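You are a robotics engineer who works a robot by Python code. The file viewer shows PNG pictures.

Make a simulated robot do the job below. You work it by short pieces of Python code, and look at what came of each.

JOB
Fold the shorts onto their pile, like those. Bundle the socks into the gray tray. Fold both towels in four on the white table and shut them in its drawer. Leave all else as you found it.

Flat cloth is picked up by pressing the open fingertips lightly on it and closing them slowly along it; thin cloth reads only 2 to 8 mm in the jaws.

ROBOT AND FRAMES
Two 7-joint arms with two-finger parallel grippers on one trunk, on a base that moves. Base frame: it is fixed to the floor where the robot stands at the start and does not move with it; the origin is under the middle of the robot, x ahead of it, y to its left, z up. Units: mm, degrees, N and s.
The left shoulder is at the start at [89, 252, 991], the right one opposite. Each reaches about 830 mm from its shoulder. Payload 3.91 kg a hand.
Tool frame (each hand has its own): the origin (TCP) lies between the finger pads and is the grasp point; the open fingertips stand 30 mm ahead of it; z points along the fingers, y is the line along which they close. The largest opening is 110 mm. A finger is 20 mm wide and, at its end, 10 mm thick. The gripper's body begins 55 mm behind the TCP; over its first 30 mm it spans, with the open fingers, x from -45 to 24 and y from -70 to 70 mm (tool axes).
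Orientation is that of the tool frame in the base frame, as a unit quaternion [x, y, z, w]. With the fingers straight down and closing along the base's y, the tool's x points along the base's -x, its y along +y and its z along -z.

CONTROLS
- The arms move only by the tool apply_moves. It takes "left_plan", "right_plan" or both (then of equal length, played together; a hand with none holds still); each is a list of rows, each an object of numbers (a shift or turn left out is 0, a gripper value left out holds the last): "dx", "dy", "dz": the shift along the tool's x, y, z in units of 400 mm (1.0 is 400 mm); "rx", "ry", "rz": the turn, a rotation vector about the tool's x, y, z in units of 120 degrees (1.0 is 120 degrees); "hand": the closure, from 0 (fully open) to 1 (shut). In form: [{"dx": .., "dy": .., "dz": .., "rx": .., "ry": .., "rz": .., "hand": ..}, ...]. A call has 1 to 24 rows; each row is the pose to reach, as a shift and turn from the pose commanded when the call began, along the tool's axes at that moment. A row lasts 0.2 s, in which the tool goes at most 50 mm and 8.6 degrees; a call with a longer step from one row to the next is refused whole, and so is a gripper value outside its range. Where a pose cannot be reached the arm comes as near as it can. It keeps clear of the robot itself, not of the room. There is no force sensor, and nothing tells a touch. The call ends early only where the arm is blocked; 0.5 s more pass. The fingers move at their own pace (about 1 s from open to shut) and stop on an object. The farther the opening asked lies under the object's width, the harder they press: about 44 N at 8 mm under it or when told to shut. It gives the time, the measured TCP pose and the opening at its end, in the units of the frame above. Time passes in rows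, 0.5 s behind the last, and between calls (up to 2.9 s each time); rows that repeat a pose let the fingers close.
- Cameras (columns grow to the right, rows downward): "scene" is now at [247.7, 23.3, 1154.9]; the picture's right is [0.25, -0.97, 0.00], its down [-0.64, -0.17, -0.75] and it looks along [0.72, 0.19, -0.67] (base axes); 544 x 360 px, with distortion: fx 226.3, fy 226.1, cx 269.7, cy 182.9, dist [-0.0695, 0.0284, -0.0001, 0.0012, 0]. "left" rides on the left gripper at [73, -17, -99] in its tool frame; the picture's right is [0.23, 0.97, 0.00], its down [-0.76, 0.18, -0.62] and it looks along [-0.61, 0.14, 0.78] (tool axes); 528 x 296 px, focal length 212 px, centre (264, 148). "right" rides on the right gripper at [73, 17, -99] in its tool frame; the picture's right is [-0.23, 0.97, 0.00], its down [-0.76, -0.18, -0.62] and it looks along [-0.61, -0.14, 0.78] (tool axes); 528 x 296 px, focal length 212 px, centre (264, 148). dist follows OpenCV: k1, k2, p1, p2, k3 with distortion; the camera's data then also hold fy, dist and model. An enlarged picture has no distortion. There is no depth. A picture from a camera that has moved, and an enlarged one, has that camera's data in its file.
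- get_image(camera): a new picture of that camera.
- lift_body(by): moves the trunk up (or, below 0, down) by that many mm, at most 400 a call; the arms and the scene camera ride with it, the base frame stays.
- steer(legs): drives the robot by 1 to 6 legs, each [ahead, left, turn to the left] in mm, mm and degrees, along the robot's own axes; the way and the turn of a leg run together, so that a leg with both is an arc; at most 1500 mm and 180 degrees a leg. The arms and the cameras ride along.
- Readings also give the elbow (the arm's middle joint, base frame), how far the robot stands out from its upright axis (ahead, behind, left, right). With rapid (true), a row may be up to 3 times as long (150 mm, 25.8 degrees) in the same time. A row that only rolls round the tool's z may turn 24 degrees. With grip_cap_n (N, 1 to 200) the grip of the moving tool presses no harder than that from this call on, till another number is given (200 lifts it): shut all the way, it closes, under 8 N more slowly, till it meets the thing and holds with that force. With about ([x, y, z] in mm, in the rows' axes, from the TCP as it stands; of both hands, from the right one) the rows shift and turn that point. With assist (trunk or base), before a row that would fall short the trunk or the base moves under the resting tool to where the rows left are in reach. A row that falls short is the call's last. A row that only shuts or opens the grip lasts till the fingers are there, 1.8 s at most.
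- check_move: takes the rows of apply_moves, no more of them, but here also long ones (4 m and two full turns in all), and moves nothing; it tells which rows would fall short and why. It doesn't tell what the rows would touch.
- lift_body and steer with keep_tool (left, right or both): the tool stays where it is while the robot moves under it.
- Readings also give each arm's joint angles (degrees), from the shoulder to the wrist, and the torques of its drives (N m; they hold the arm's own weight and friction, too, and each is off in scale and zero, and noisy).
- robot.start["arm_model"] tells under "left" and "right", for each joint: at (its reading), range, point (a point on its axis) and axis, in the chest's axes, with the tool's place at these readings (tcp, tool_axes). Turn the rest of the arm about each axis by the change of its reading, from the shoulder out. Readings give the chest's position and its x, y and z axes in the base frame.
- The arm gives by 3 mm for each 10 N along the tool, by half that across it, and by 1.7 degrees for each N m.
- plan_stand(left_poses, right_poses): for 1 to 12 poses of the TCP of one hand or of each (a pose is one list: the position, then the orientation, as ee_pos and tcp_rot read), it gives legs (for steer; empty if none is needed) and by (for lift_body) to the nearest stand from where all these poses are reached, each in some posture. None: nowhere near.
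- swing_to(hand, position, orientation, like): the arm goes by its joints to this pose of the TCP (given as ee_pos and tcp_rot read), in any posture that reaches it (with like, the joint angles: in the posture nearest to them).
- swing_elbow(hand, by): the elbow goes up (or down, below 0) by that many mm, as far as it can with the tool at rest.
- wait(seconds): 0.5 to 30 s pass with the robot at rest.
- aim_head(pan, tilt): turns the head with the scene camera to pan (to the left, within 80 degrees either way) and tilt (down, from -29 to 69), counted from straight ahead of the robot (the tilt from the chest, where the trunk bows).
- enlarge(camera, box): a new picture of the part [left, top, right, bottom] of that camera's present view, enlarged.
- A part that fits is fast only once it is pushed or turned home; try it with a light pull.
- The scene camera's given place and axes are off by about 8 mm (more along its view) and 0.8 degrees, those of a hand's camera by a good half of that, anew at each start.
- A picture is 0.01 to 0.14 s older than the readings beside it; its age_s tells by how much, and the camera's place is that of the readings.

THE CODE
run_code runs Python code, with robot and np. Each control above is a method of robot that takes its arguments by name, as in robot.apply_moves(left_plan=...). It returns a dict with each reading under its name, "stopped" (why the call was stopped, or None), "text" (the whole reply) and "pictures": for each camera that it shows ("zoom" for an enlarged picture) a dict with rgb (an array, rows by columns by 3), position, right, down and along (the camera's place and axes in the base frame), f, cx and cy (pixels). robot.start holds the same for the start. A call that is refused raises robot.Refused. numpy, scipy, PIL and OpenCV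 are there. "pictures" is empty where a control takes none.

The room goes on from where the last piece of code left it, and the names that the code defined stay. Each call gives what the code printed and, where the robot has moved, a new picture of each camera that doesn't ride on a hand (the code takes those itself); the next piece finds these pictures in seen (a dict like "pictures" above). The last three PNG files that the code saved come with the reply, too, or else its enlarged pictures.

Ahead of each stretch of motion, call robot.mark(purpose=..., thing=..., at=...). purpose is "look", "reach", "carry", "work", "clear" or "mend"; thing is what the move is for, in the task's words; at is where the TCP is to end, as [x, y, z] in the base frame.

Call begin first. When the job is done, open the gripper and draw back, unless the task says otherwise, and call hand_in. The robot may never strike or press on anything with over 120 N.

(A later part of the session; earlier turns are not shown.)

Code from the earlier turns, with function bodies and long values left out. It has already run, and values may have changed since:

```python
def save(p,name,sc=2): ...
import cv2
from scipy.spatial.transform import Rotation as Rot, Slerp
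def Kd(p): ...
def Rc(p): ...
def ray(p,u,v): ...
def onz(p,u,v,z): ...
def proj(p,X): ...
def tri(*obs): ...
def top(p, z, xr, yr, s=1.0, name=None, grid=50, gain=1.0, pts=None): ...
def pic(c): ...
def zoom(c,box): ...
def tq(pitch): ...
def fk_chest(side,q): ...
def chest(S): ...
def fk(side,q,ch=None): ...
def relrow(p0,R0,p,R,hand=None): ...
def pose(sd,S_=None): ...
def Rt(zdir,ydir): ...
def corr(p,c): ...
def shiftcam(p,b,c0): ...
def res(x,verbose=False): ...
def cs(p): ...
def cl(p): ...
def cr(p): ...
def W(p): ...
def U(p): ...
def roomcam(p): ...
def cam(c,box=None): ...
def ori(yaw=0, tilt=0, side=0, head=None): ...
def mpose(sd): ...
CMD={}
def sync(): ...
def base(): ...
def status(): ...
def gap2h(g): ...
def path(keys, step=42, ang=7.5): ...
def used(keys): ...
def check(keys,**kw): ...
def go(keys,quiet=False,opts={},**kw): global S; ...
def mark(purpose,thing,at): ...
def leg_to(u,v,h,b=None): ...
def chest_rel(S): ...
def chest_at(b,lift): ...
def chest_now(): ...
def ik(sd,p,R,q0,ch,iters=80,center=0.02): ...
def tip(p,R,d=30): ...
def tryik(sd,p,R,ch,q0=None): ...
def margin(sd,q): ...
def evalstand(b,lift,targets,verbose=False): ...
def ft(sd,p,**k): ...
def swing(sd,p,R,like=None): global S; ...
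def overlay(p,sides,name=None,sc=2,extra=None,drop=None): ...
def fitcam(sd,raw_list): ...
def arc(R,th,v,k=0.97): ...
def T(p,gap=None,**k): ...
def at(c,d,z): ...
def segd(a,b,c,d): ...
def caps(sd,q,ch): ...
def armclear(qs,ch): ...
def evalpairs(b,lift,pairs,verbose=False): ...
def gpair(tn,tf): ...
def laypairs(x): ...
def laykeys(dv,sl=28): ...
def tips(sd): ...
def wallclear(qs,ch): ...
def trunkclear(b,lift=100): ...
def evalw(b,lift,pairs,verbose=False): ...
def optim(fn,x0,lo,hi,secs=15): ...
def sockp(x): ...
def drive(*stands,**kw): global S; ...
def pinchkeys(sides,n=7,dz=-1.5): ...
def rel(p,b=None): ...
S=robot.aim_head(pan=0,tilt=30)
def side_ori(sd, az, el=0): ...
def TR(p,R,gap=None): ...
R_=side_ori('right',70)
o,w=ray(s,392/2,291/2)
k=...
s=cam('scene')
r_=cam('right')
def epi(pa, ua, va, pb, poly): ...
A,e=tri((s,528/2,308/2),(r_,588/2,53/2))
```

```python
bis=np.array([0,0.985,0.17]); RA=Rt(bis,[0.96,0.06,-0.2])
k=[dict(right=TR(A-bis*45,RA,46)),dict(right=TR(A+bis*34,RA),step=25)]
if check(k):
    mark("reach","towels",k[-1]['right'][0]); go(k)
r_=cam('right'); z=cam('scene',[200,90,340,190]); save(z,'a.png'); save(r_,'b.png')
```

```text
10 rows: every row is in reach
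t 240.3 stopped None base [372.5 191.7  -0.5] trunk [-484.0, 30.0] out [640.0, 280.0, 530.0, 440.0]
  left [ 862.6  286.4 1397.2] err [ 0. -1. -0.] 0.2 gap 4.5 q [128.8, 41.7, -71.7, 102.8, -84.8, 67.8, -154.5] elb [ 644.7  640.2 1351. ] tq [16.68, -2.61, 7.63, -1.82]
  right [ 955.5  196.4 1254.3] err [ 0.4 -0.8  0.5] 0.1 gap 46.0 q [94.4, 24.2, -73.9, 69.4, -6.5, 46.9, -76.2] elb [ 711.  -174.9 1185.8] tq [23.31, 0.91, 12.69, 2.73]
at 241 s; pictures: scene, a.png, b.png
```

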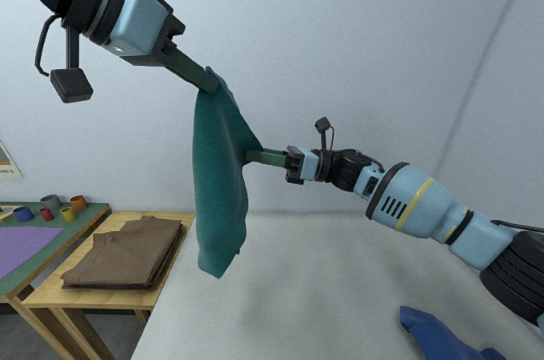

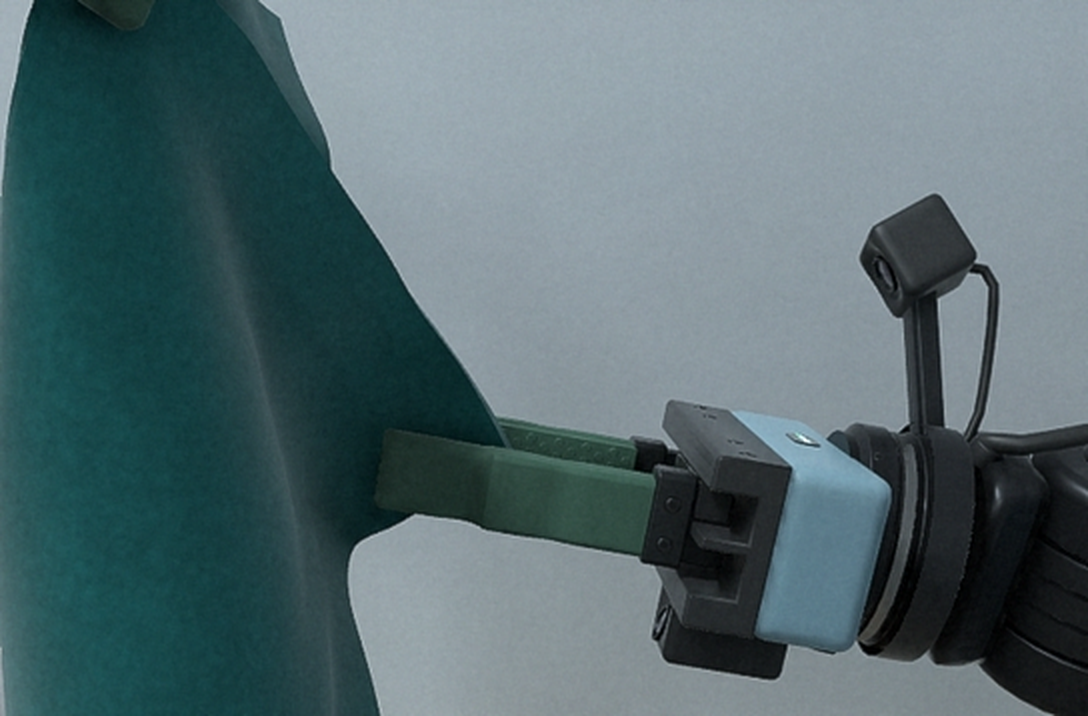

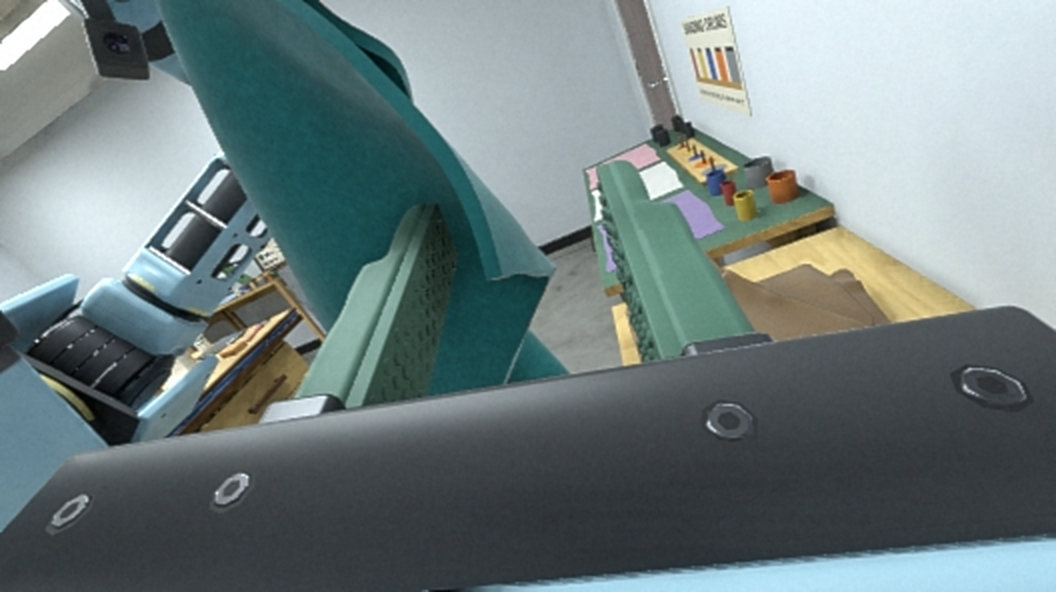

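```python
mark("reach","towels",CMD['right'][0]); go([dict(right=(CMD['right'][0]+[0,1,0],None,0),n=3),dict(right=(CMD['right'][0]+[0,2,0],),n=1)])
if S['right_finger_gap']>0.8:
    RH=Rt([0.25,0.7,-0.67],[1,-0.3,0])
    k=[dict(right=TR([915,170,1400],RH),left=T([880,280,1330],yaw=-45,tilt=55),step=30)]
    k2=[dict(left=T([879,281,1330],yaw=-45,tilt=55,gap=50),n=3),dict(left=T([820,370,1350],yaw=-40,tilt=60),right=TR([900,150,1440],RH))]
    if check(k+k2):
        mark("work","towels",k[0]['right'][0]); go(k+k2)
s=cam('scene'); save(s,'a.png')
```

```text
t 242.2 stopped None base [372.5 191.7  -0.5] trunk [-484.0, 30.0] out [640.0, 280.0, 530.0, 440.0]
  left [ 862.3  286.5 1397.3] err [-0.3 -0.8  0.1] 0.2 gap 4.5 q [128.8, 41.7, -71.7, 102.8, -84.8, 67.9, -154.5] elb [ 644.7  640.2 1351. ] tq [16.22, -2.16, 7.57, -2.2]
  right [ 955.   198.8 1254.4] err [-0.  -0.4  0.6] 0.1 gap 2.8 q [94.4, 24.0, -73.9, 69.3, -6.6, 46.7, -76.1] elb [ 711.  -173.9 1186.2] tq [23.56, 0.56, 12.67, 2.61]
14 rows: every row is in reach
t 246.2 stopped None base [372.4 191.7  -0.5] trunk [-484.0, 30.0] out [560.0, 280.0, 620.0, 440.0]
  left [ 799.   386.3 1364.9] err [-1.1 -0.4 -0.1] 0.3 gap 49.5 q [124.1, 64.6, -66.3, 123.5, -85.2, 64.9, -150.8] elb [ 559.3  729.4 1301.1] tq [11.59, -2.62, 7.22, -2.57]
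  right [ 891.8  128.7 1459.9] err [-0.7 -0.3 -0.2] 0.1 gap 2.8 q [150.8, 23.8, -106.1, 64.8, -30.1, 69.0, -30.8] elb [ 621.  -171.8 1457. ] tq [19.32, -0.25, 10.38, -3.14]
at 246 s; pictures: scene, a.png
```

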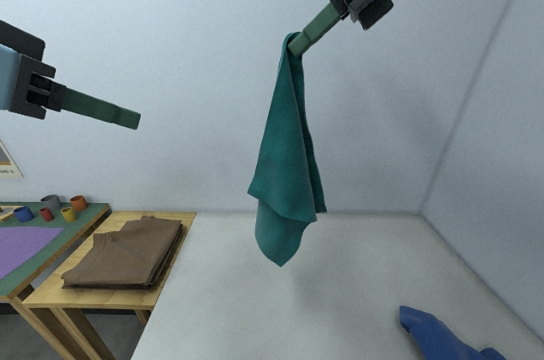

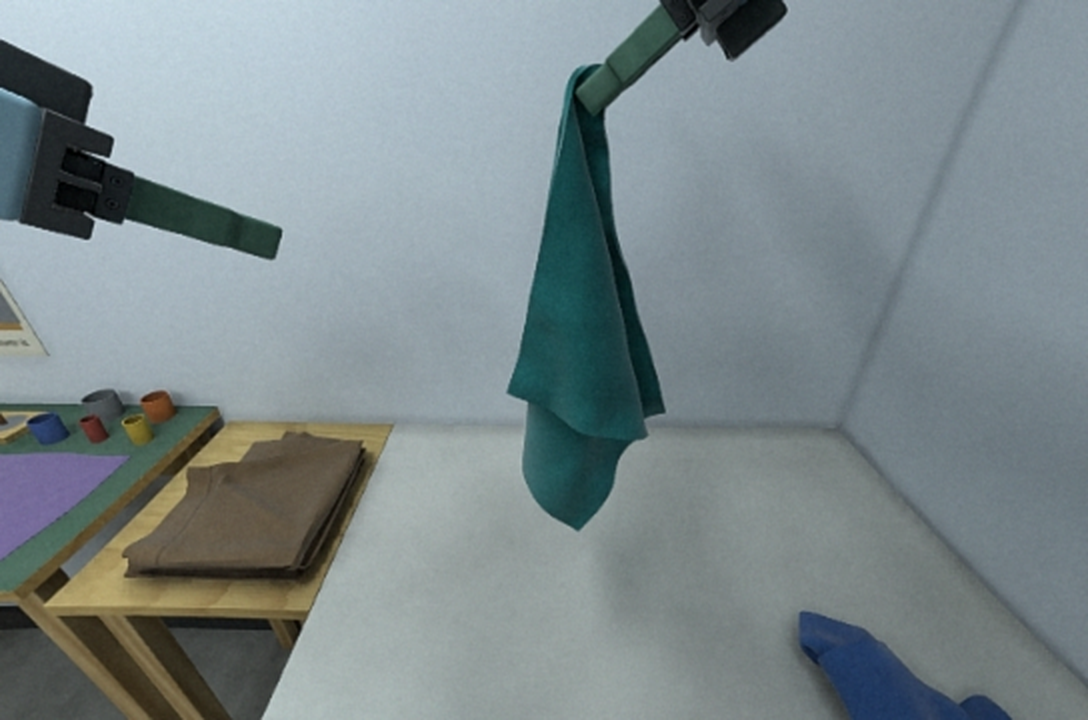

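```python
def roll(R,a): return R@Rot.from_euler('z',a,degrees=True).as_matrix()
RL=side_ori('left',-70)
print(Rot.from_matrix(CMD['left'][1].T@RL).as_rotvec(degrees=True))
def follow(sd,keys,**kw):
    ch=chest_now(); q=np.array(S[sd+'_joint angles']); worst=0
    for r in path(keys,**kw):
        q,e,a,pts=ik(sd,r[sd][0],r[sd][1],q,ch,iters=25); worst=max(worst,e+a)
    print(sd,'worst',round(worst,1),q.round(0),pts[3].round(0))
for sg in (1,-1):
    mid=Rt([0.6,-0.78,-0.2],[0,0,sg])
    k=[dict(left=TR([810,380,1270],mid)),dict(left=TR([815,370,1190],RL,50))]
    follow('left',k); check(k)
```

```text
[  43.2   43.2 -161.1]
left worst 178.6 [ 32.  38.   4. 122. -72.  60. -38.] [513. 648. 993.]
26 rows: left hand would fall short: row 4, 5, 6, 7, 8, 9, 10, 11, 12, 13, 14, 15, 16, 17, 18, 19, 20, 21, 22, 23 (row 4: joint 7 at its end (1 is at the shoulder); short by 4.0 mm and 4.0 degrees; another posture of the arm reaches the last pose; with assist the robot looks for a place from which the rows are in reach)
left worst 0.0 [ 55.  75. -43. 122. -19.  29. -80.] [ 491.  758. 1168.]
25 rows: every row is in reach
at 250 s; pictures: scene
```

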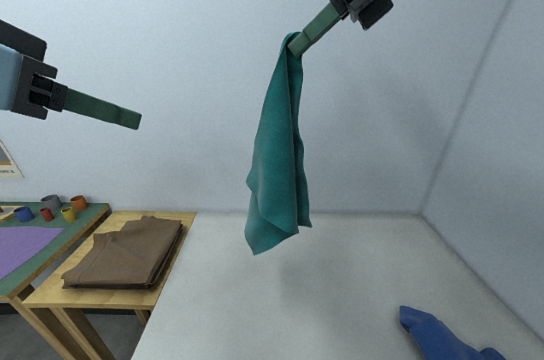

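```python
mark("reach","towels",[880,220,1160]); go(k)
s=cam('scene'); l=cam('left'); z=cam('scene',[200,20,380,290]); save(z,'a.png'); save(l,'b.png')
```

```text
t 255.6 stopped None base [372.5 191.7  -0.5] trunk [-484.0, 30.0] out [570.0, 280.0, 640.0, 440.0]
  left [ 804.2  397.2 1190.5] err [-0.5 -1.   0.5] 0.4 gap 49.5 q [83.0, 79.4, -74.0, 122.3, -1.8, 26.9, -95.0] elb [ 493.6  762.4 1205.9] tq [11.07, 3.24, 8.08, 1.15]
  right [ 892.3  128.4 1459.9] err [-0.2 -0.6 -0.2] 0.1 gap 2.8 q [151.2, 23.8, -105.9, 64.7, -30.1, 69.1, -30.6] elb [ 620.6 -171.8 1455.9] tq [18.88, -0.45, 9.91, -2.25]
at 256 s; pictures: scene, a.png, b.png
```

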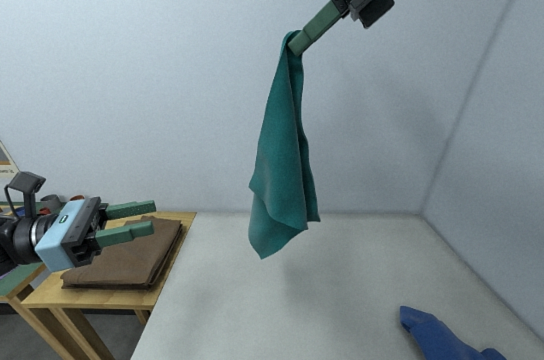

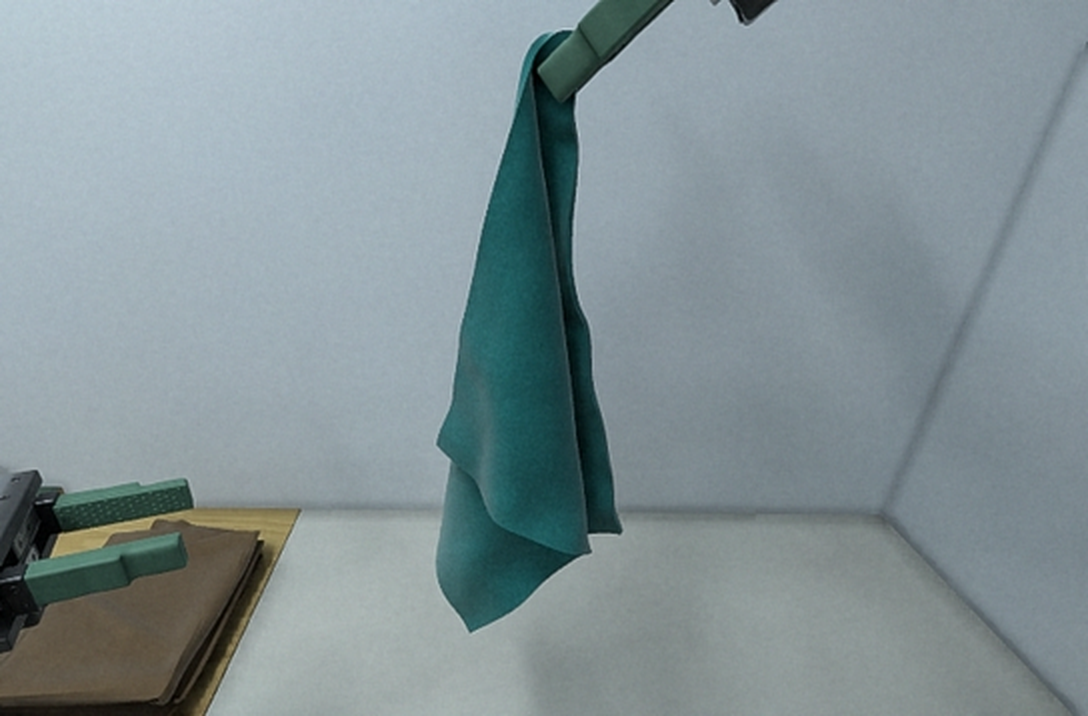

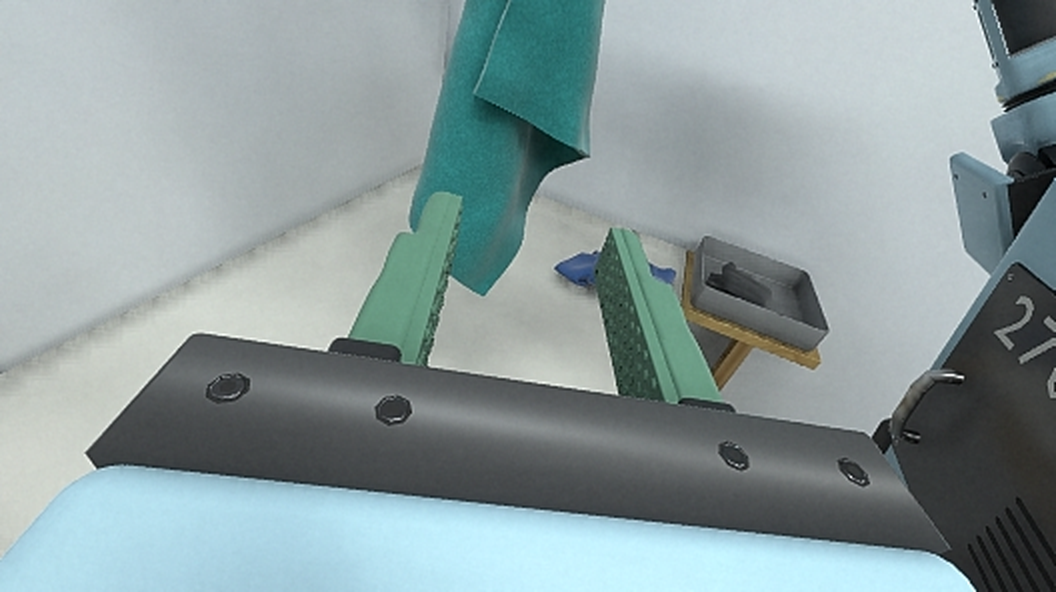

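```python
def mask(p,col):
    hsv=cv2.cvtColor(p['rgb'],cv2.COLOR_RGB2HSV); h=hsv[...,0]
    m=((h>80)&(h<100) if col=='teal' else (h>104)&(h<122))&(hsv[...,1]>110)
    return m
def lowest(col):
    p=cam('scene'); m=mask(p,col); m[:,380:]=False; ys,xs=np.nonzero(m); return (int(xs[ys>=ys.max()-1].mean()),int(ys.max()),round(xs.mean(),1))
for j in range(3):
    out=[]
    for i in range(5):
        S=robot.wait(seconds=0.5); out.append(lowest('teal'))
    print(S['t'],out); S=robot.wait(seconds=4)
```

```text
259.9 [(157, 257, np.float64(280.9)), (119, 257, np.float64(281.7)), (20, 260, np.float64(281.7)), (5, 260, np.float64(281.1)), (12, 260, np.float64(281.3))]
266.6 [(41, 260, np.float64(281.6)), (10, 262, np.float64(281.6)), (36, 259, np.float64(281.7)), (41, 260, np.float64(281.2)), (15, 260, np.float64(281.9))]
273.2 [(10, 260, np.float64(281.5)), (43, 259, np.float64(281.7)), (25, 260, np.float64(281.6)), (23, 260, np.float64(281.4)), (2, 261, np.float64(281.6))]
at 277 s; pictures: scene
```

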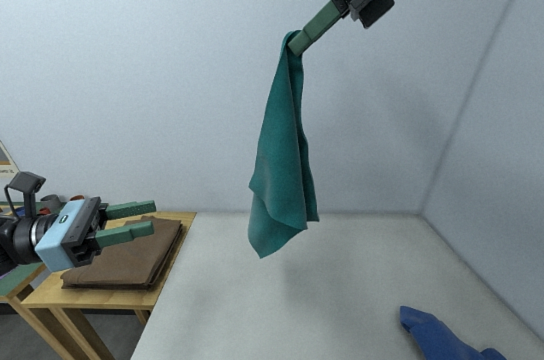

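```python
z=cam('scene',[220,140,340,270]); zl=cam('left',[180,0,340,160]); save(z,'a.png'); save(zl,'b.png')
```

```text
at 277 s; pictures: a.png, b.png
```

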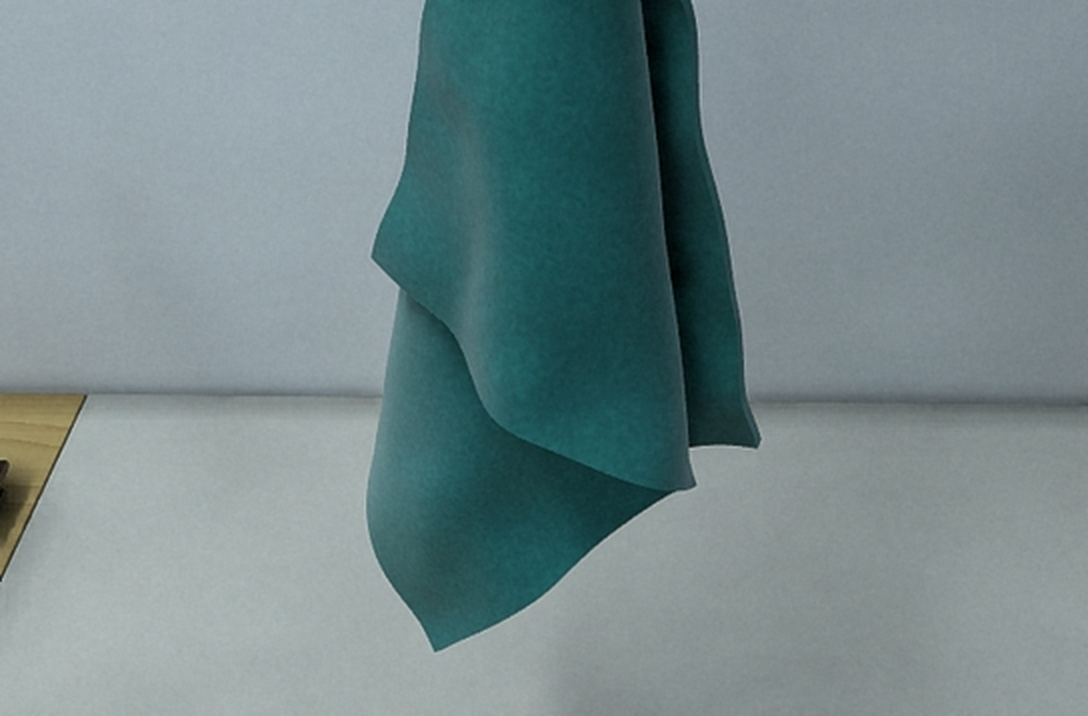

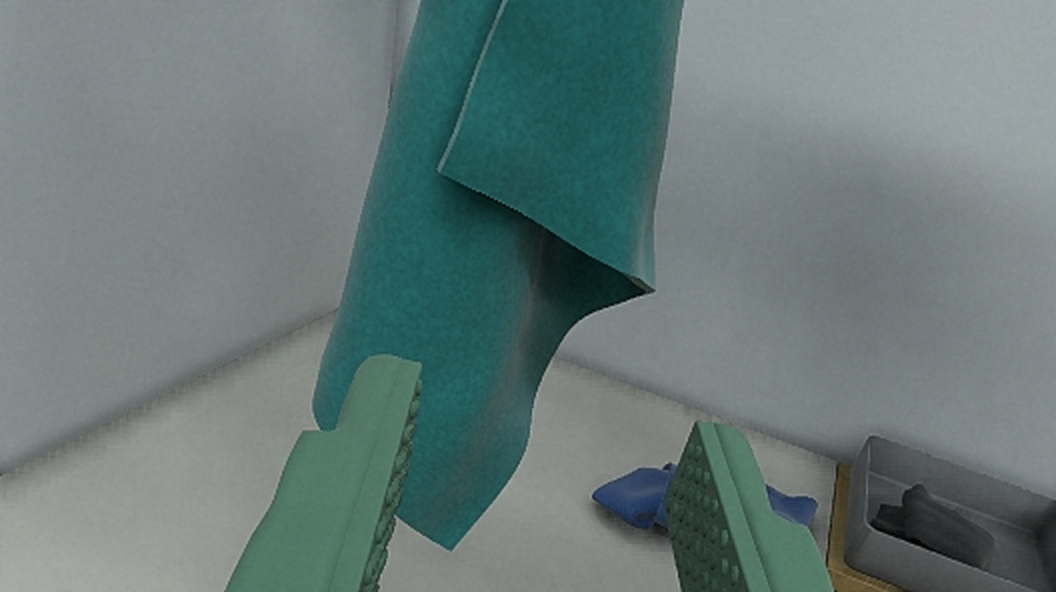

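```python
B,e=tri((z,371/2,257/2),(zl,438/2,171/2)); print(B,e)
Cc,e=tri((z,435/2,652/2),(zl,451/2,550/2)); print('bottom',Cc,e)
for pt in [(460,120),(485,45)]: print('upper',epi(zl,pt[0]/2,pt[1]/2,z,np.array([(371,257),(385,215),(402,175),(412,90),(425,0)])/2))
for pt in [(410,295),(455,335),(495,420),(600,470)]: print('lower',epi(z,pt[0]/2,pt[1]/2,zl,np.array([(438,171),(520,212),(600,262),(654,291)])/2))
print('body left',epi(zl,330/2,340/2,z,np.array([(402,290),(385,380),(367,500),(380,565)])/2))
print(tips('right'),np.linalg.norm(B-tips('right')),np.linalg.norm(Cc-tips('right')))
```

```text
[ 912.4  224.1 1189.9] [4.7, 4.7]
bottom [ 888.5  202.5 1011.9] [4.4, 4.4]
upper (array([ 905.5,  221.9, 1203.2]), 0.0)
upper (array([ 903.8,  214.4, 1225.4]), 0.1)
lower (array([ 909.3,  209.7, 1181. ]), 0.2)
lower (array([ 894.5,  192.9, 1173.5]), 0.1)
lower (array([ 860.7,  178.6, 1161.4]), 0.0)
lower (array([ 852.3,  142.5, 1146.9]), 0.1)
body left (array([ 948.1,  224.4, 1107.7]), 0.0)
[ 900.  150. 1440.] 261.16966042649676 431.42446854603094
at 277 s; pictures: none, as the robot has not moved
```

```python
RB=side_ori('left',-110); d=RB[:,2]; GB=np.array([900,194,1192.])
k=[dict(left=TR(GB-d*120,RB,34)),dict(left=TR(GB-d*55,RB),step=30)]
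if check(k+[dict(left=TR(GB,RB))]):
    mark("reach","towels",tip(GB,RB)); go(k)
z=cam('scene',[190,130,330,240]); l=cam('left'); save(z,'a.png'); save(l,'b.png')
```

```text
11 rows: every row is in reach
t 279.5 stopped None base [372.5 191.7  -0.5] trunk [-484.0, 30.0] out [670.0, 280.0, 460.0, 440.0]
  left [ 928.6  273.3 1192.8] err [-0.4 -0.6  0.8] 0.3 gap 34.0 q [96.3, 28.7, -80.1, 57.5, -9.6, 81.3, -88.7] elb [ 709.2  572.7 1191.9] tq [21.66, -0.46, 7.43, 1.51]
  right [ 891.7  127.8 1460.6] err [-0.8 -1.2  0.5] 0.3 gap 2.8 q [151.4, 23.9, -105.9, 64.7, -30.1, 69.2, -30.6] elb [ 620.6 -171.8 1455.9] tq [18.67, -0.76, 10.1, -2.36]
at 280 s; pictures: scene, a.png, b.png
```

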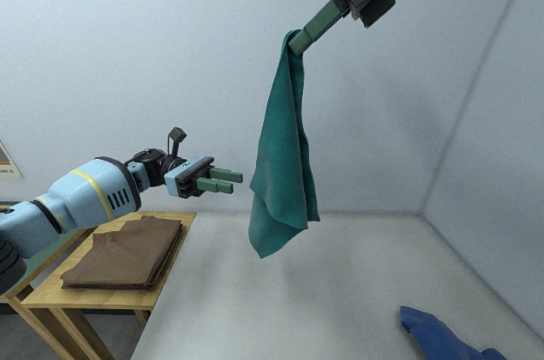

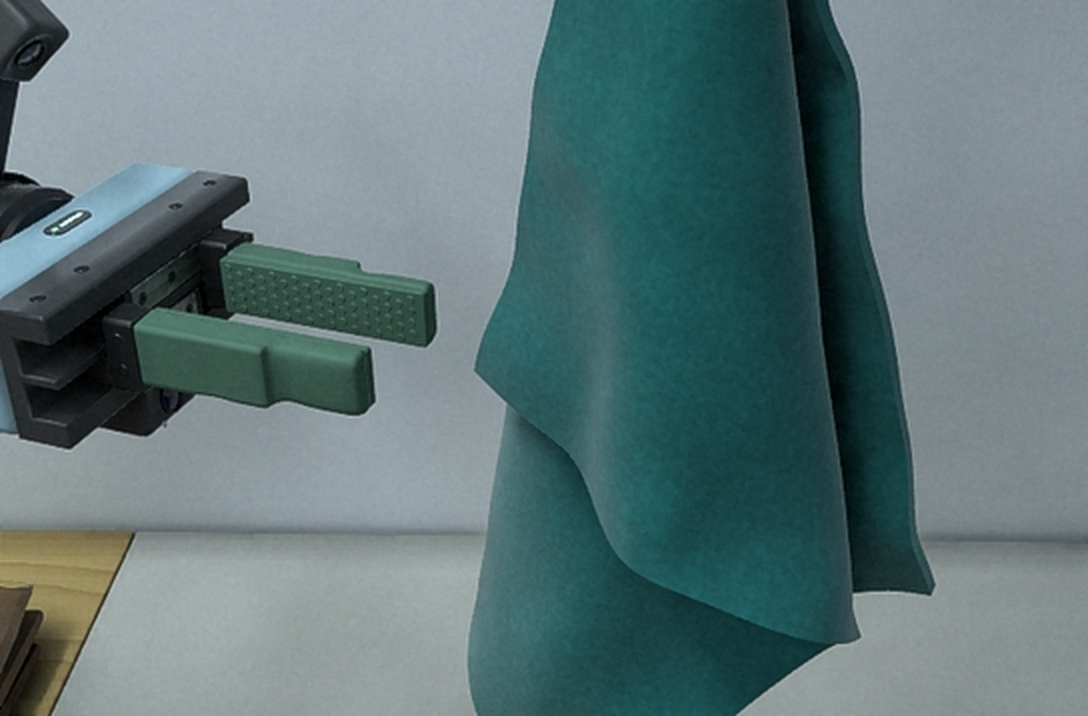

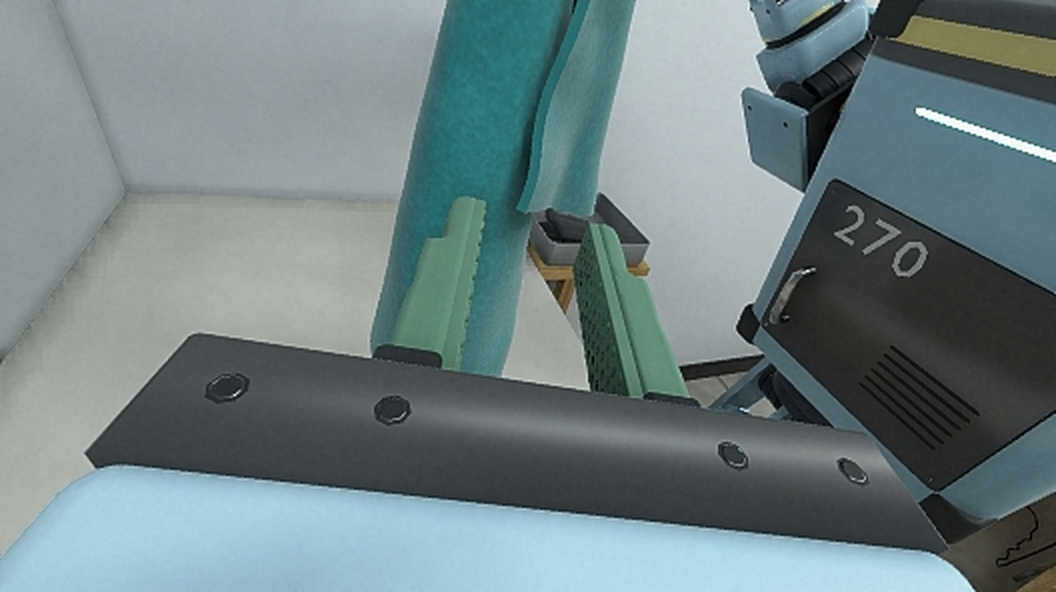

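```python
B2,e=tri((z,475/2,370/2),(l,521/2,210/2)); p,R=mpose('left'); print(B2,e,R.T@(B2-p))
Bt=R.T@(B2-p); GB=p+R@np.array([Bt[0]+2,Bt[1]+3,Bt[2]+32]); print(GB)
mark("reach","towels",tip(GB,RB)); go([dict(left=TR(GB,RB),step=20)])
z=cam('scene',[190,130,330,240]); l=cam('left'); save(z,'a.png'); save(l,'b.png')
```

```text
[ 916.6  224.4 1190.9] [1.7, 1.7] [-1.7 -5.3 50. ]
[ 902.9  195.3 1192.8]
t 280.8 stopped None base [372.5 191.7  -0.5] trunk [-484.0, 30.0] out [650.0, 280.0, 450.0, 440.0]
  left [ 912.9  222.3 1193.1] err [-0.3 -1.2  0.3] 0.2 gap 34.0 q [95.5, 26.4, -79.5, 63.5, -10.9, 73.3, -87.7] elb [ 713.7  561.3 1187. ] tq [21.69, 0.19, 8.18, 1.86]
  right [ 892.1  127.7 1460.1] err [-0.4 -1.3  0. ] 0.1 gap 2.8 q [151.4, 23.9, -105.9, 64.7, -30.1, 69.2, -30.6] elb [ 620.6 -171.9 1455.1] tq [18.45, -0.03, 9.78, -2.27]
at 281 s; pictures: scene, a.png, b.png
```

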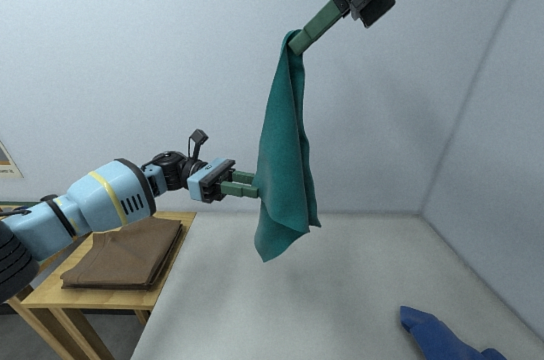

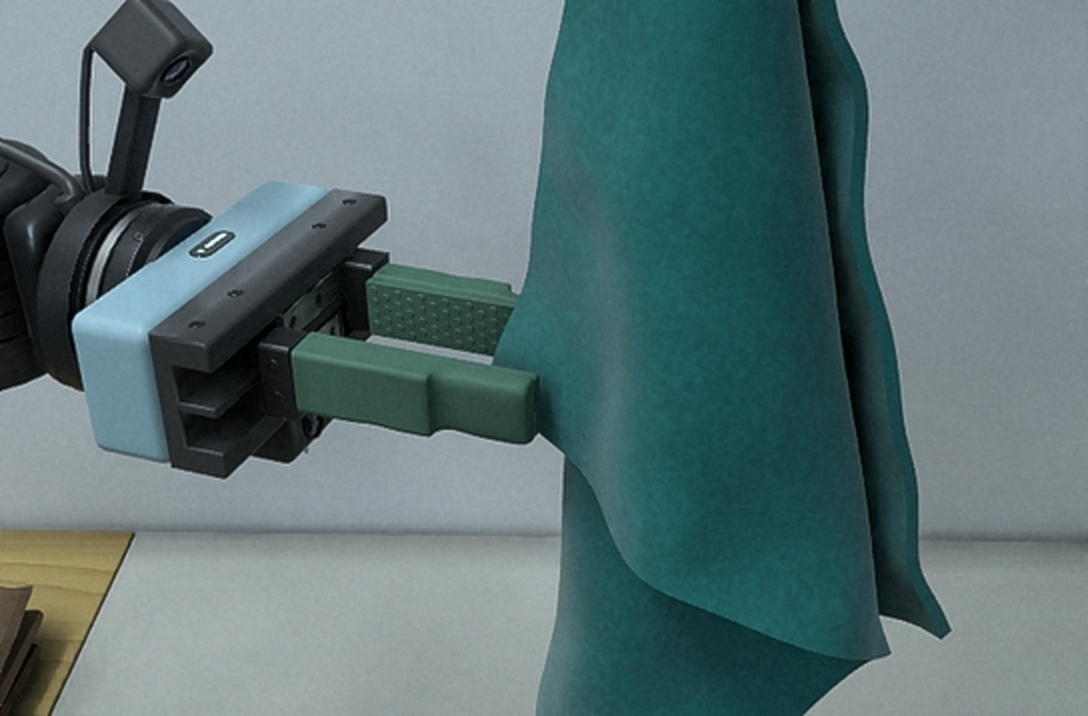

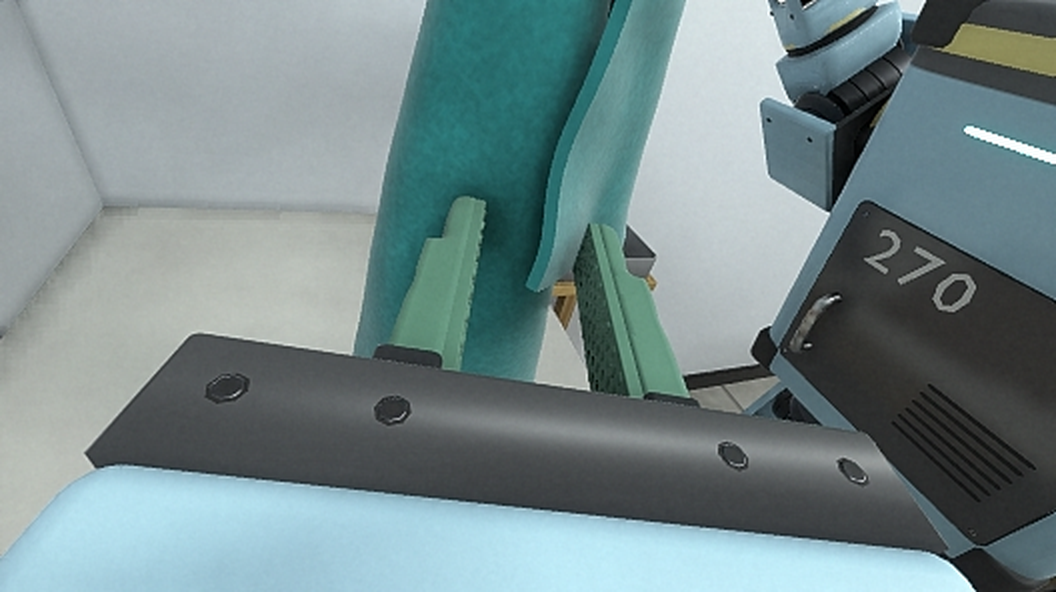

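```python
mark("reach","towels",CMD['left'][0]); go([dict(left=(CMD['left'][0]+d*4,None,0),n=3),dict(left=(CMD['left'][0]+d*5,),n=1)])
def hang(sd,inw,phi=0,yaw=0):
    R=ori(yaw=90,tilt=-inw) if sd=='left' else ori(yaw=-90,tilt=-inw)
    return Rot.from_euler('z',yaw,degrees=True).as_matrix()@Rot.from_euler('y',-phi,degrees=True).as_matrix()@R
if S['left_finger_gap']>0.8:
    k=[dict(left=TR([885,270,1225],hang('left',55,10)),right=TR([885,100,1385],hang('right',42,10)),step=30),
       dict(left=TR([860,310,1280],hang('left',18,10)),right=TR([860,70,1280],hang('right',35,10)),step=30)]
    if check(k):
        mark("work","towels",k[-1]['left'][0]); go(k); S=robot.wait(seconds=1.5)
s=cam('scene'); save(s,'a.png'); save(cam('left'),'b.png'); save(cam('right'),'c.png')
```

```text
t 282.4 stopped None base [372.5 191.7  -0.5] trunk [-484.0, 30.0] out [650.0, 280.0, 450.0, 440.0]
  left [ 911.2  218.1 1193.2] err [-0.3 -0.7  0.4] 0.2 gap 6.5 q [95.4, 26.3, -79.4, 64.2, -11.0, 72.5, -87.6] elb [ 713.6  560.4 1187. ] tq [21.74, -0.14, 7.92, 1.98]
  right [ 892.   127.8 1460.1] err [-0.5 -1.2  0. ] 0.1 gap 2.8 q [151.4, 23.9, -105.9, 64.7, -30.1, 69.2, -30.6] elb [ 620.6 -171.9 1455.1] tq [18.86, -0.25, 10.51, -1.83]
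11 rows: every row is in reach
t 285.8 stopped None base [372.5 191.7  -0.5] trunk [-484.0, 30.0] out [530.0, 280.0, 490.0, 530.0]
  left [ 854.5  318.  1308.7] err [-0.5 -1.2  0.6] 0.2 gap 6.0 q [148.4, 34.2, -108.6, 90.1, -51.2, 77.6, -38.7] elb [ 622.2  603.9 1425.9] tq [16.05, -2.45, 7.27, -3.92]
  right [ 856.1   51.5 1304.1] err [ 0.3 -1.3 -0.1] 0.3 gap 2.8 q [146.2, 41.5, -110.2, 92.8, -41.2, 65.9, -48.3] elb [ 604.5 -262.5 1400.9] tq [17.58, -2.38, 12.45, -1.63]
at 287 s; pictures: scene, a.png, b.png, c.png
```

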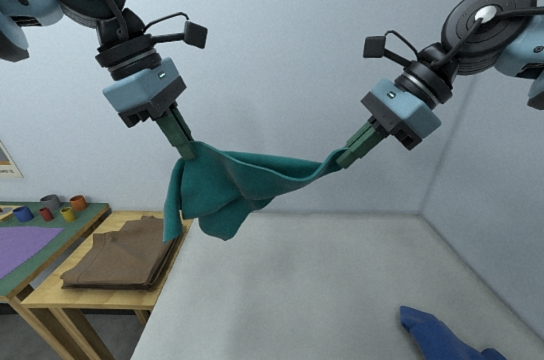

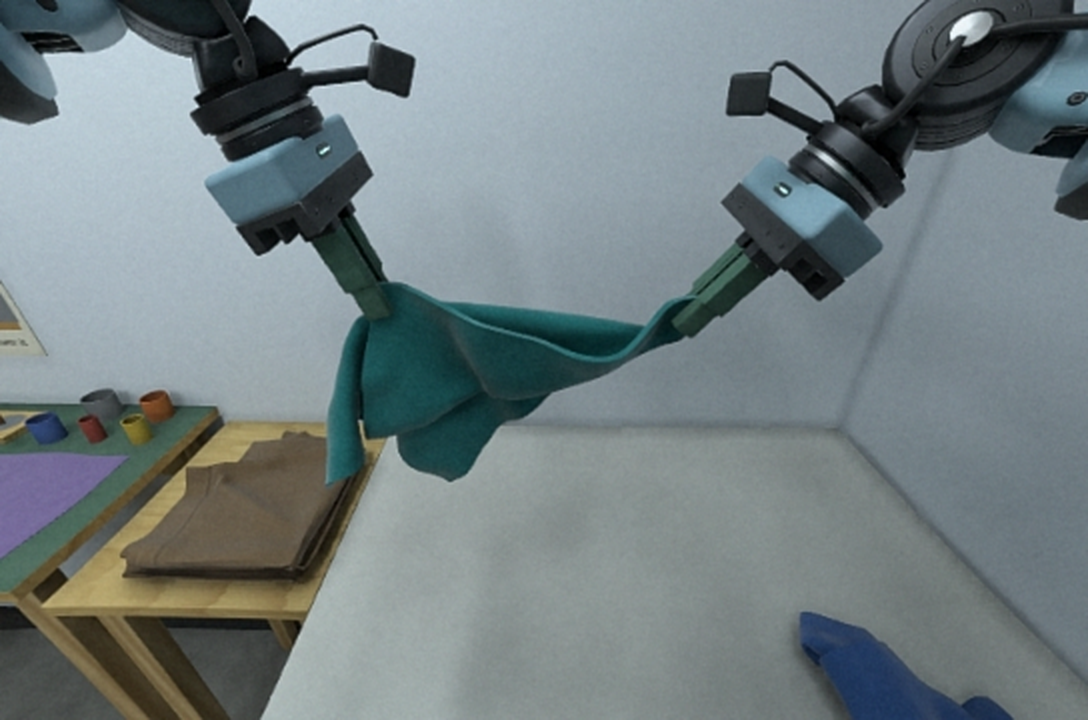

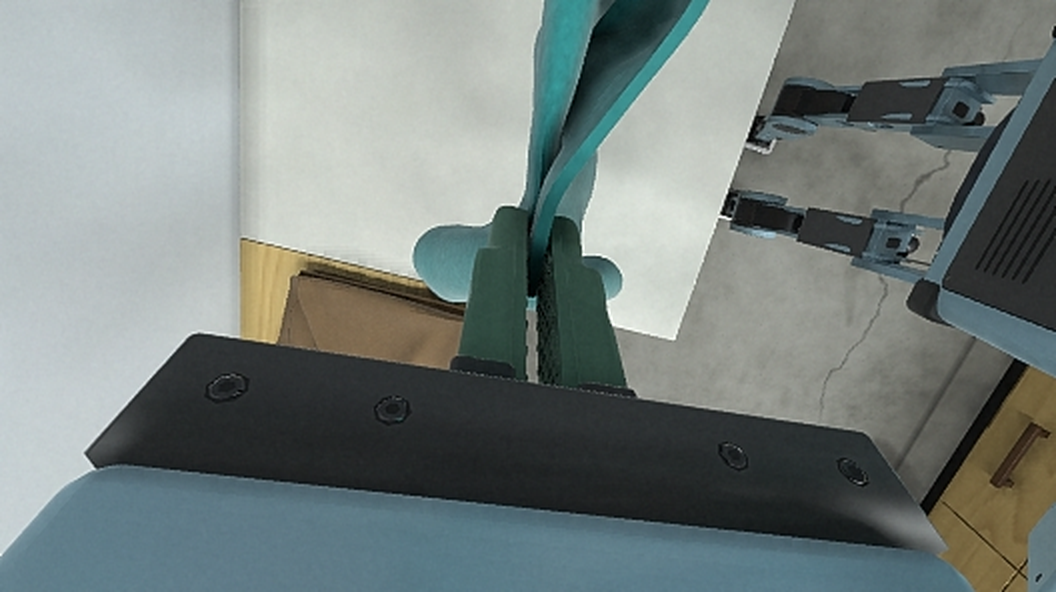

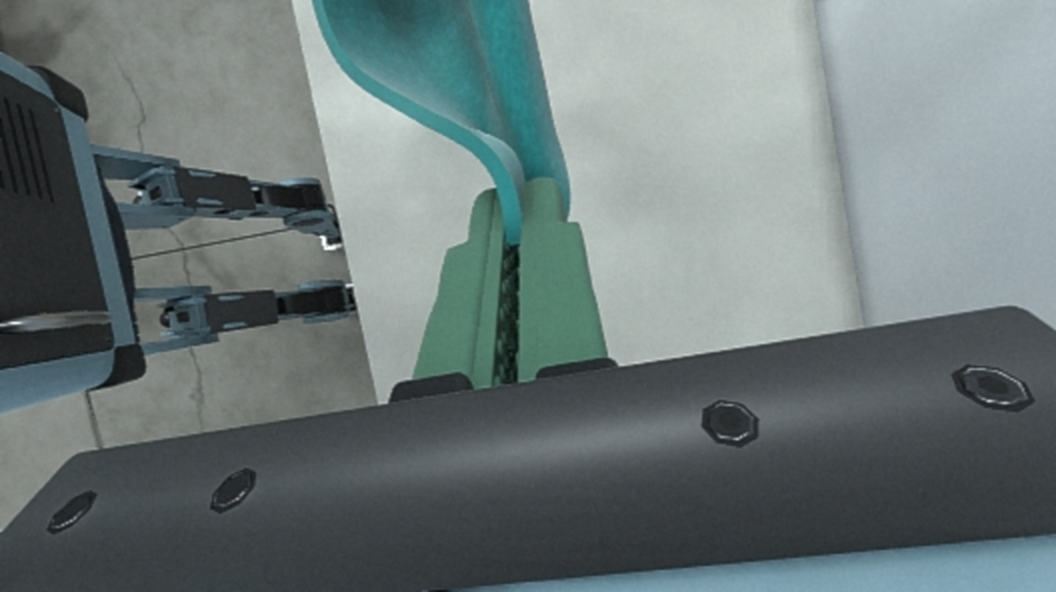

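```python
k=[dict(left=TR([860,328,1280],hang('left',18,10)),n=5)]
mark("mend","towels",k[-1]['left'][0]); go(k,opts=dict(grip_cap_n=8))
s=cam('scene'); save(s,'a.png'); save(cam('left'),'b.png'); save(cam('right'),'c.png')
```

```text
t 288.6 stopped None base [372.5 191.7  -0.5] trunk [-484.0, 30.0] out [530.0, 280.0, 500.0, 530.0]
  left [ 854.4  335.3 1307.8] err [-0.6 -2.  -0.3] 0.4 gap 6.0 q [149.1, 36.3, -110.0, 90.8, -50.8, 77.8, -40.5] elb [ 614.6  614.8 1425.1] tq [16.97, -2.32, 7.26, -3.69]
  right [ 855.8   52.  1304.5] err [ 0.1 -0.8  0.3] 0.3 gap 2.8 q [145.9, 41.4, -110.2, 92.8, -41.1, 65.8, -48.4] elb [ 604.5 -262.6 1402. ] tq [17.86, -2.67, 11.74, -1.96]
at 290 s; pictures: scene, a.png, b.png, c.png
```

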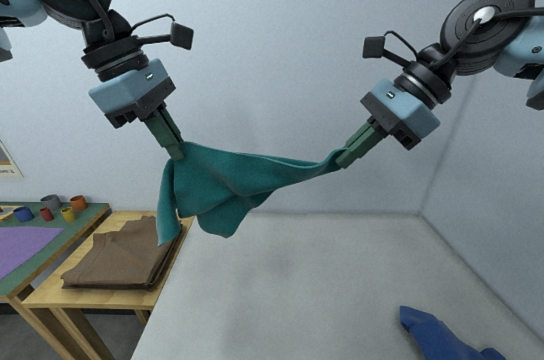

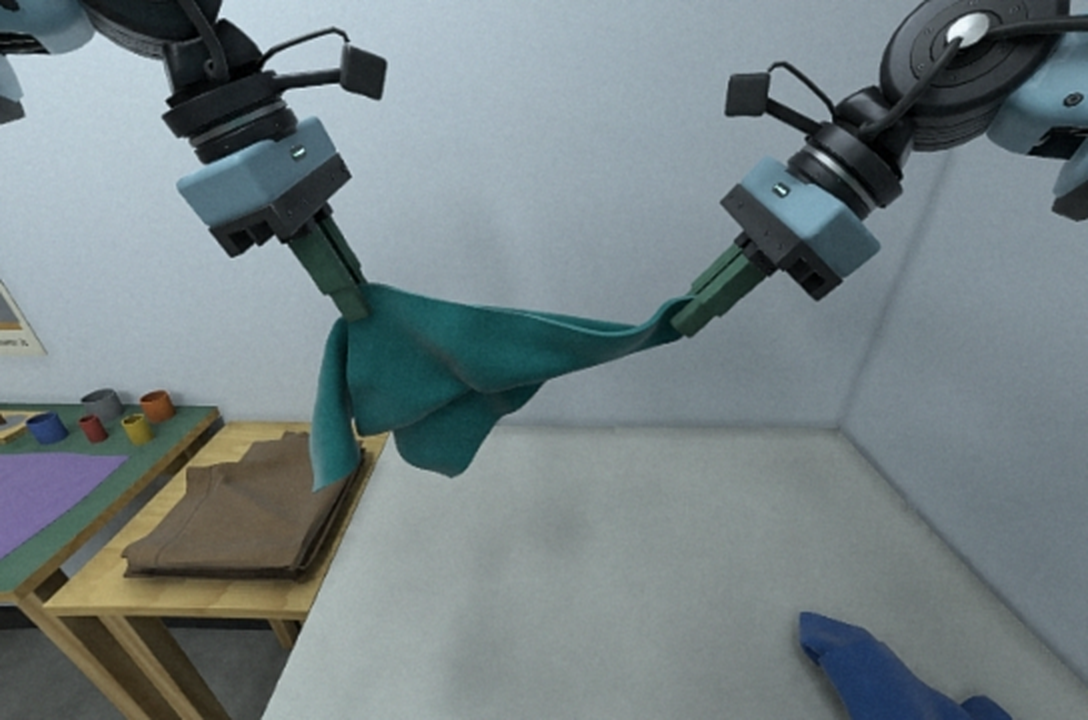

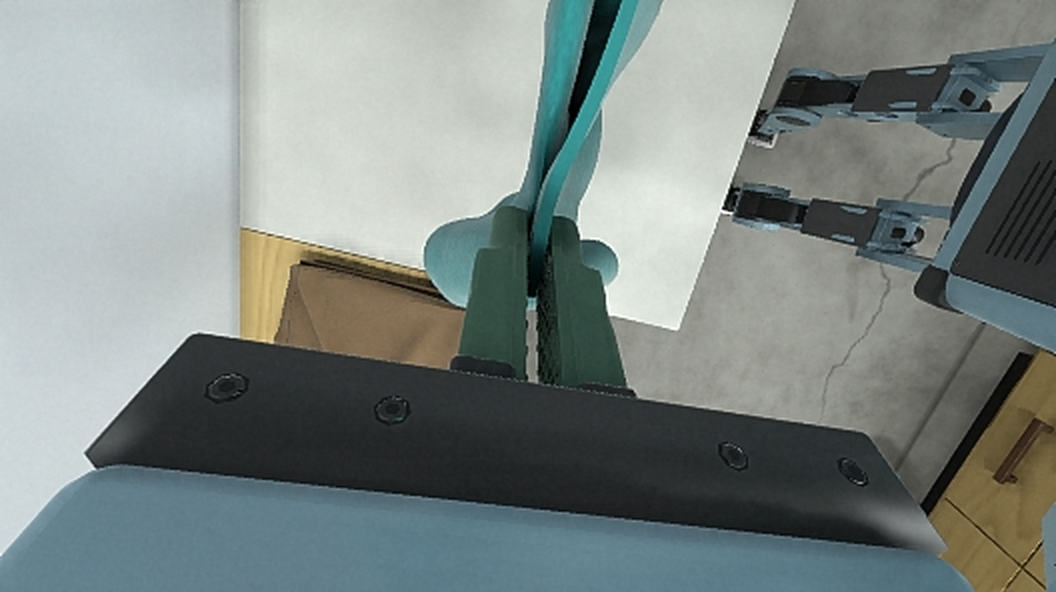

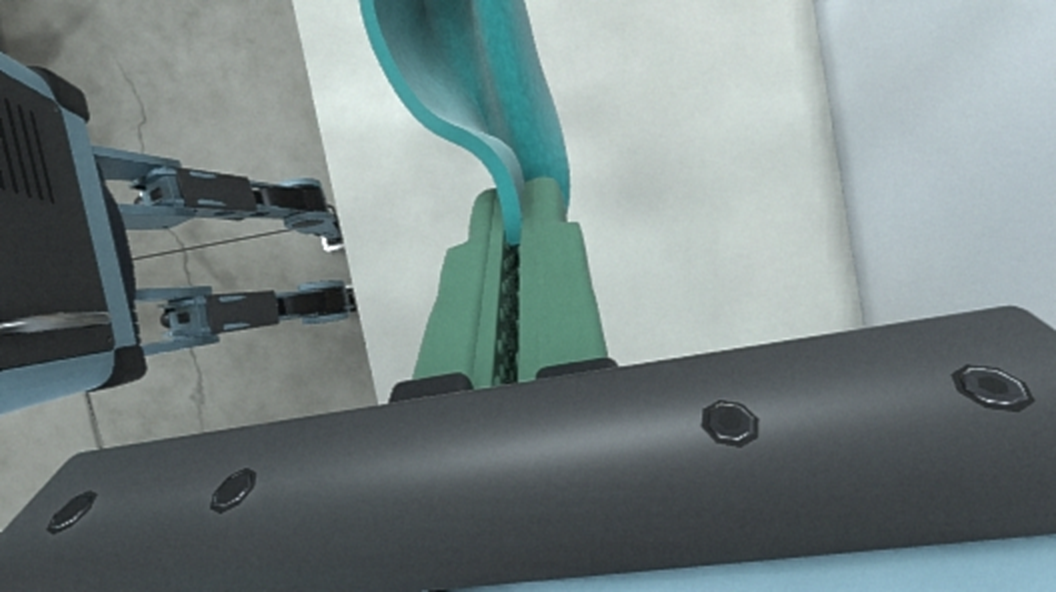

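```python
k=[dict(left=TR([860,346,1284],hang('left',-22,10)),n=7)]
if check(k):
    mark("mend","towels",k[-1]['left'][0]); go(k,opts=dict(grip_cap_n=3))
s=cam('scene'); save(s,'a.png'); save(cam('left'),'b.png')
```

```text
7 rows: every row is in reach
t 291.3 stopped None base [372.5 191.7  -0.5] trunk [-484.0, 30.0] out [530.0, 280.0, 390.0, 530.0]
  left [ 854.6  331.3 1312.6] err [-0.5 -3.4  1.2] 0.5 gap 6.2 q [155.2, 14.4, -120.0, 82.0, -60.9, 99.1, -35.7] elb [ 623.3  497.6 1476.9] tq [17.27, 2.42, 3.71, -5.23]
  right [ 855.6   52.2 1304.5] err [-0.1 -0.6  0.3] 0.4 gap 2.8 q [146.0, 41.4, -110.0, 92.8, -41.0, 65.6, -48.4] elb [ 605.4 -262.7 1401.9] tq [17.24, -0.71, 11.03, -2.19]
at 292 s; pictures: scene, a.png, b.png
```

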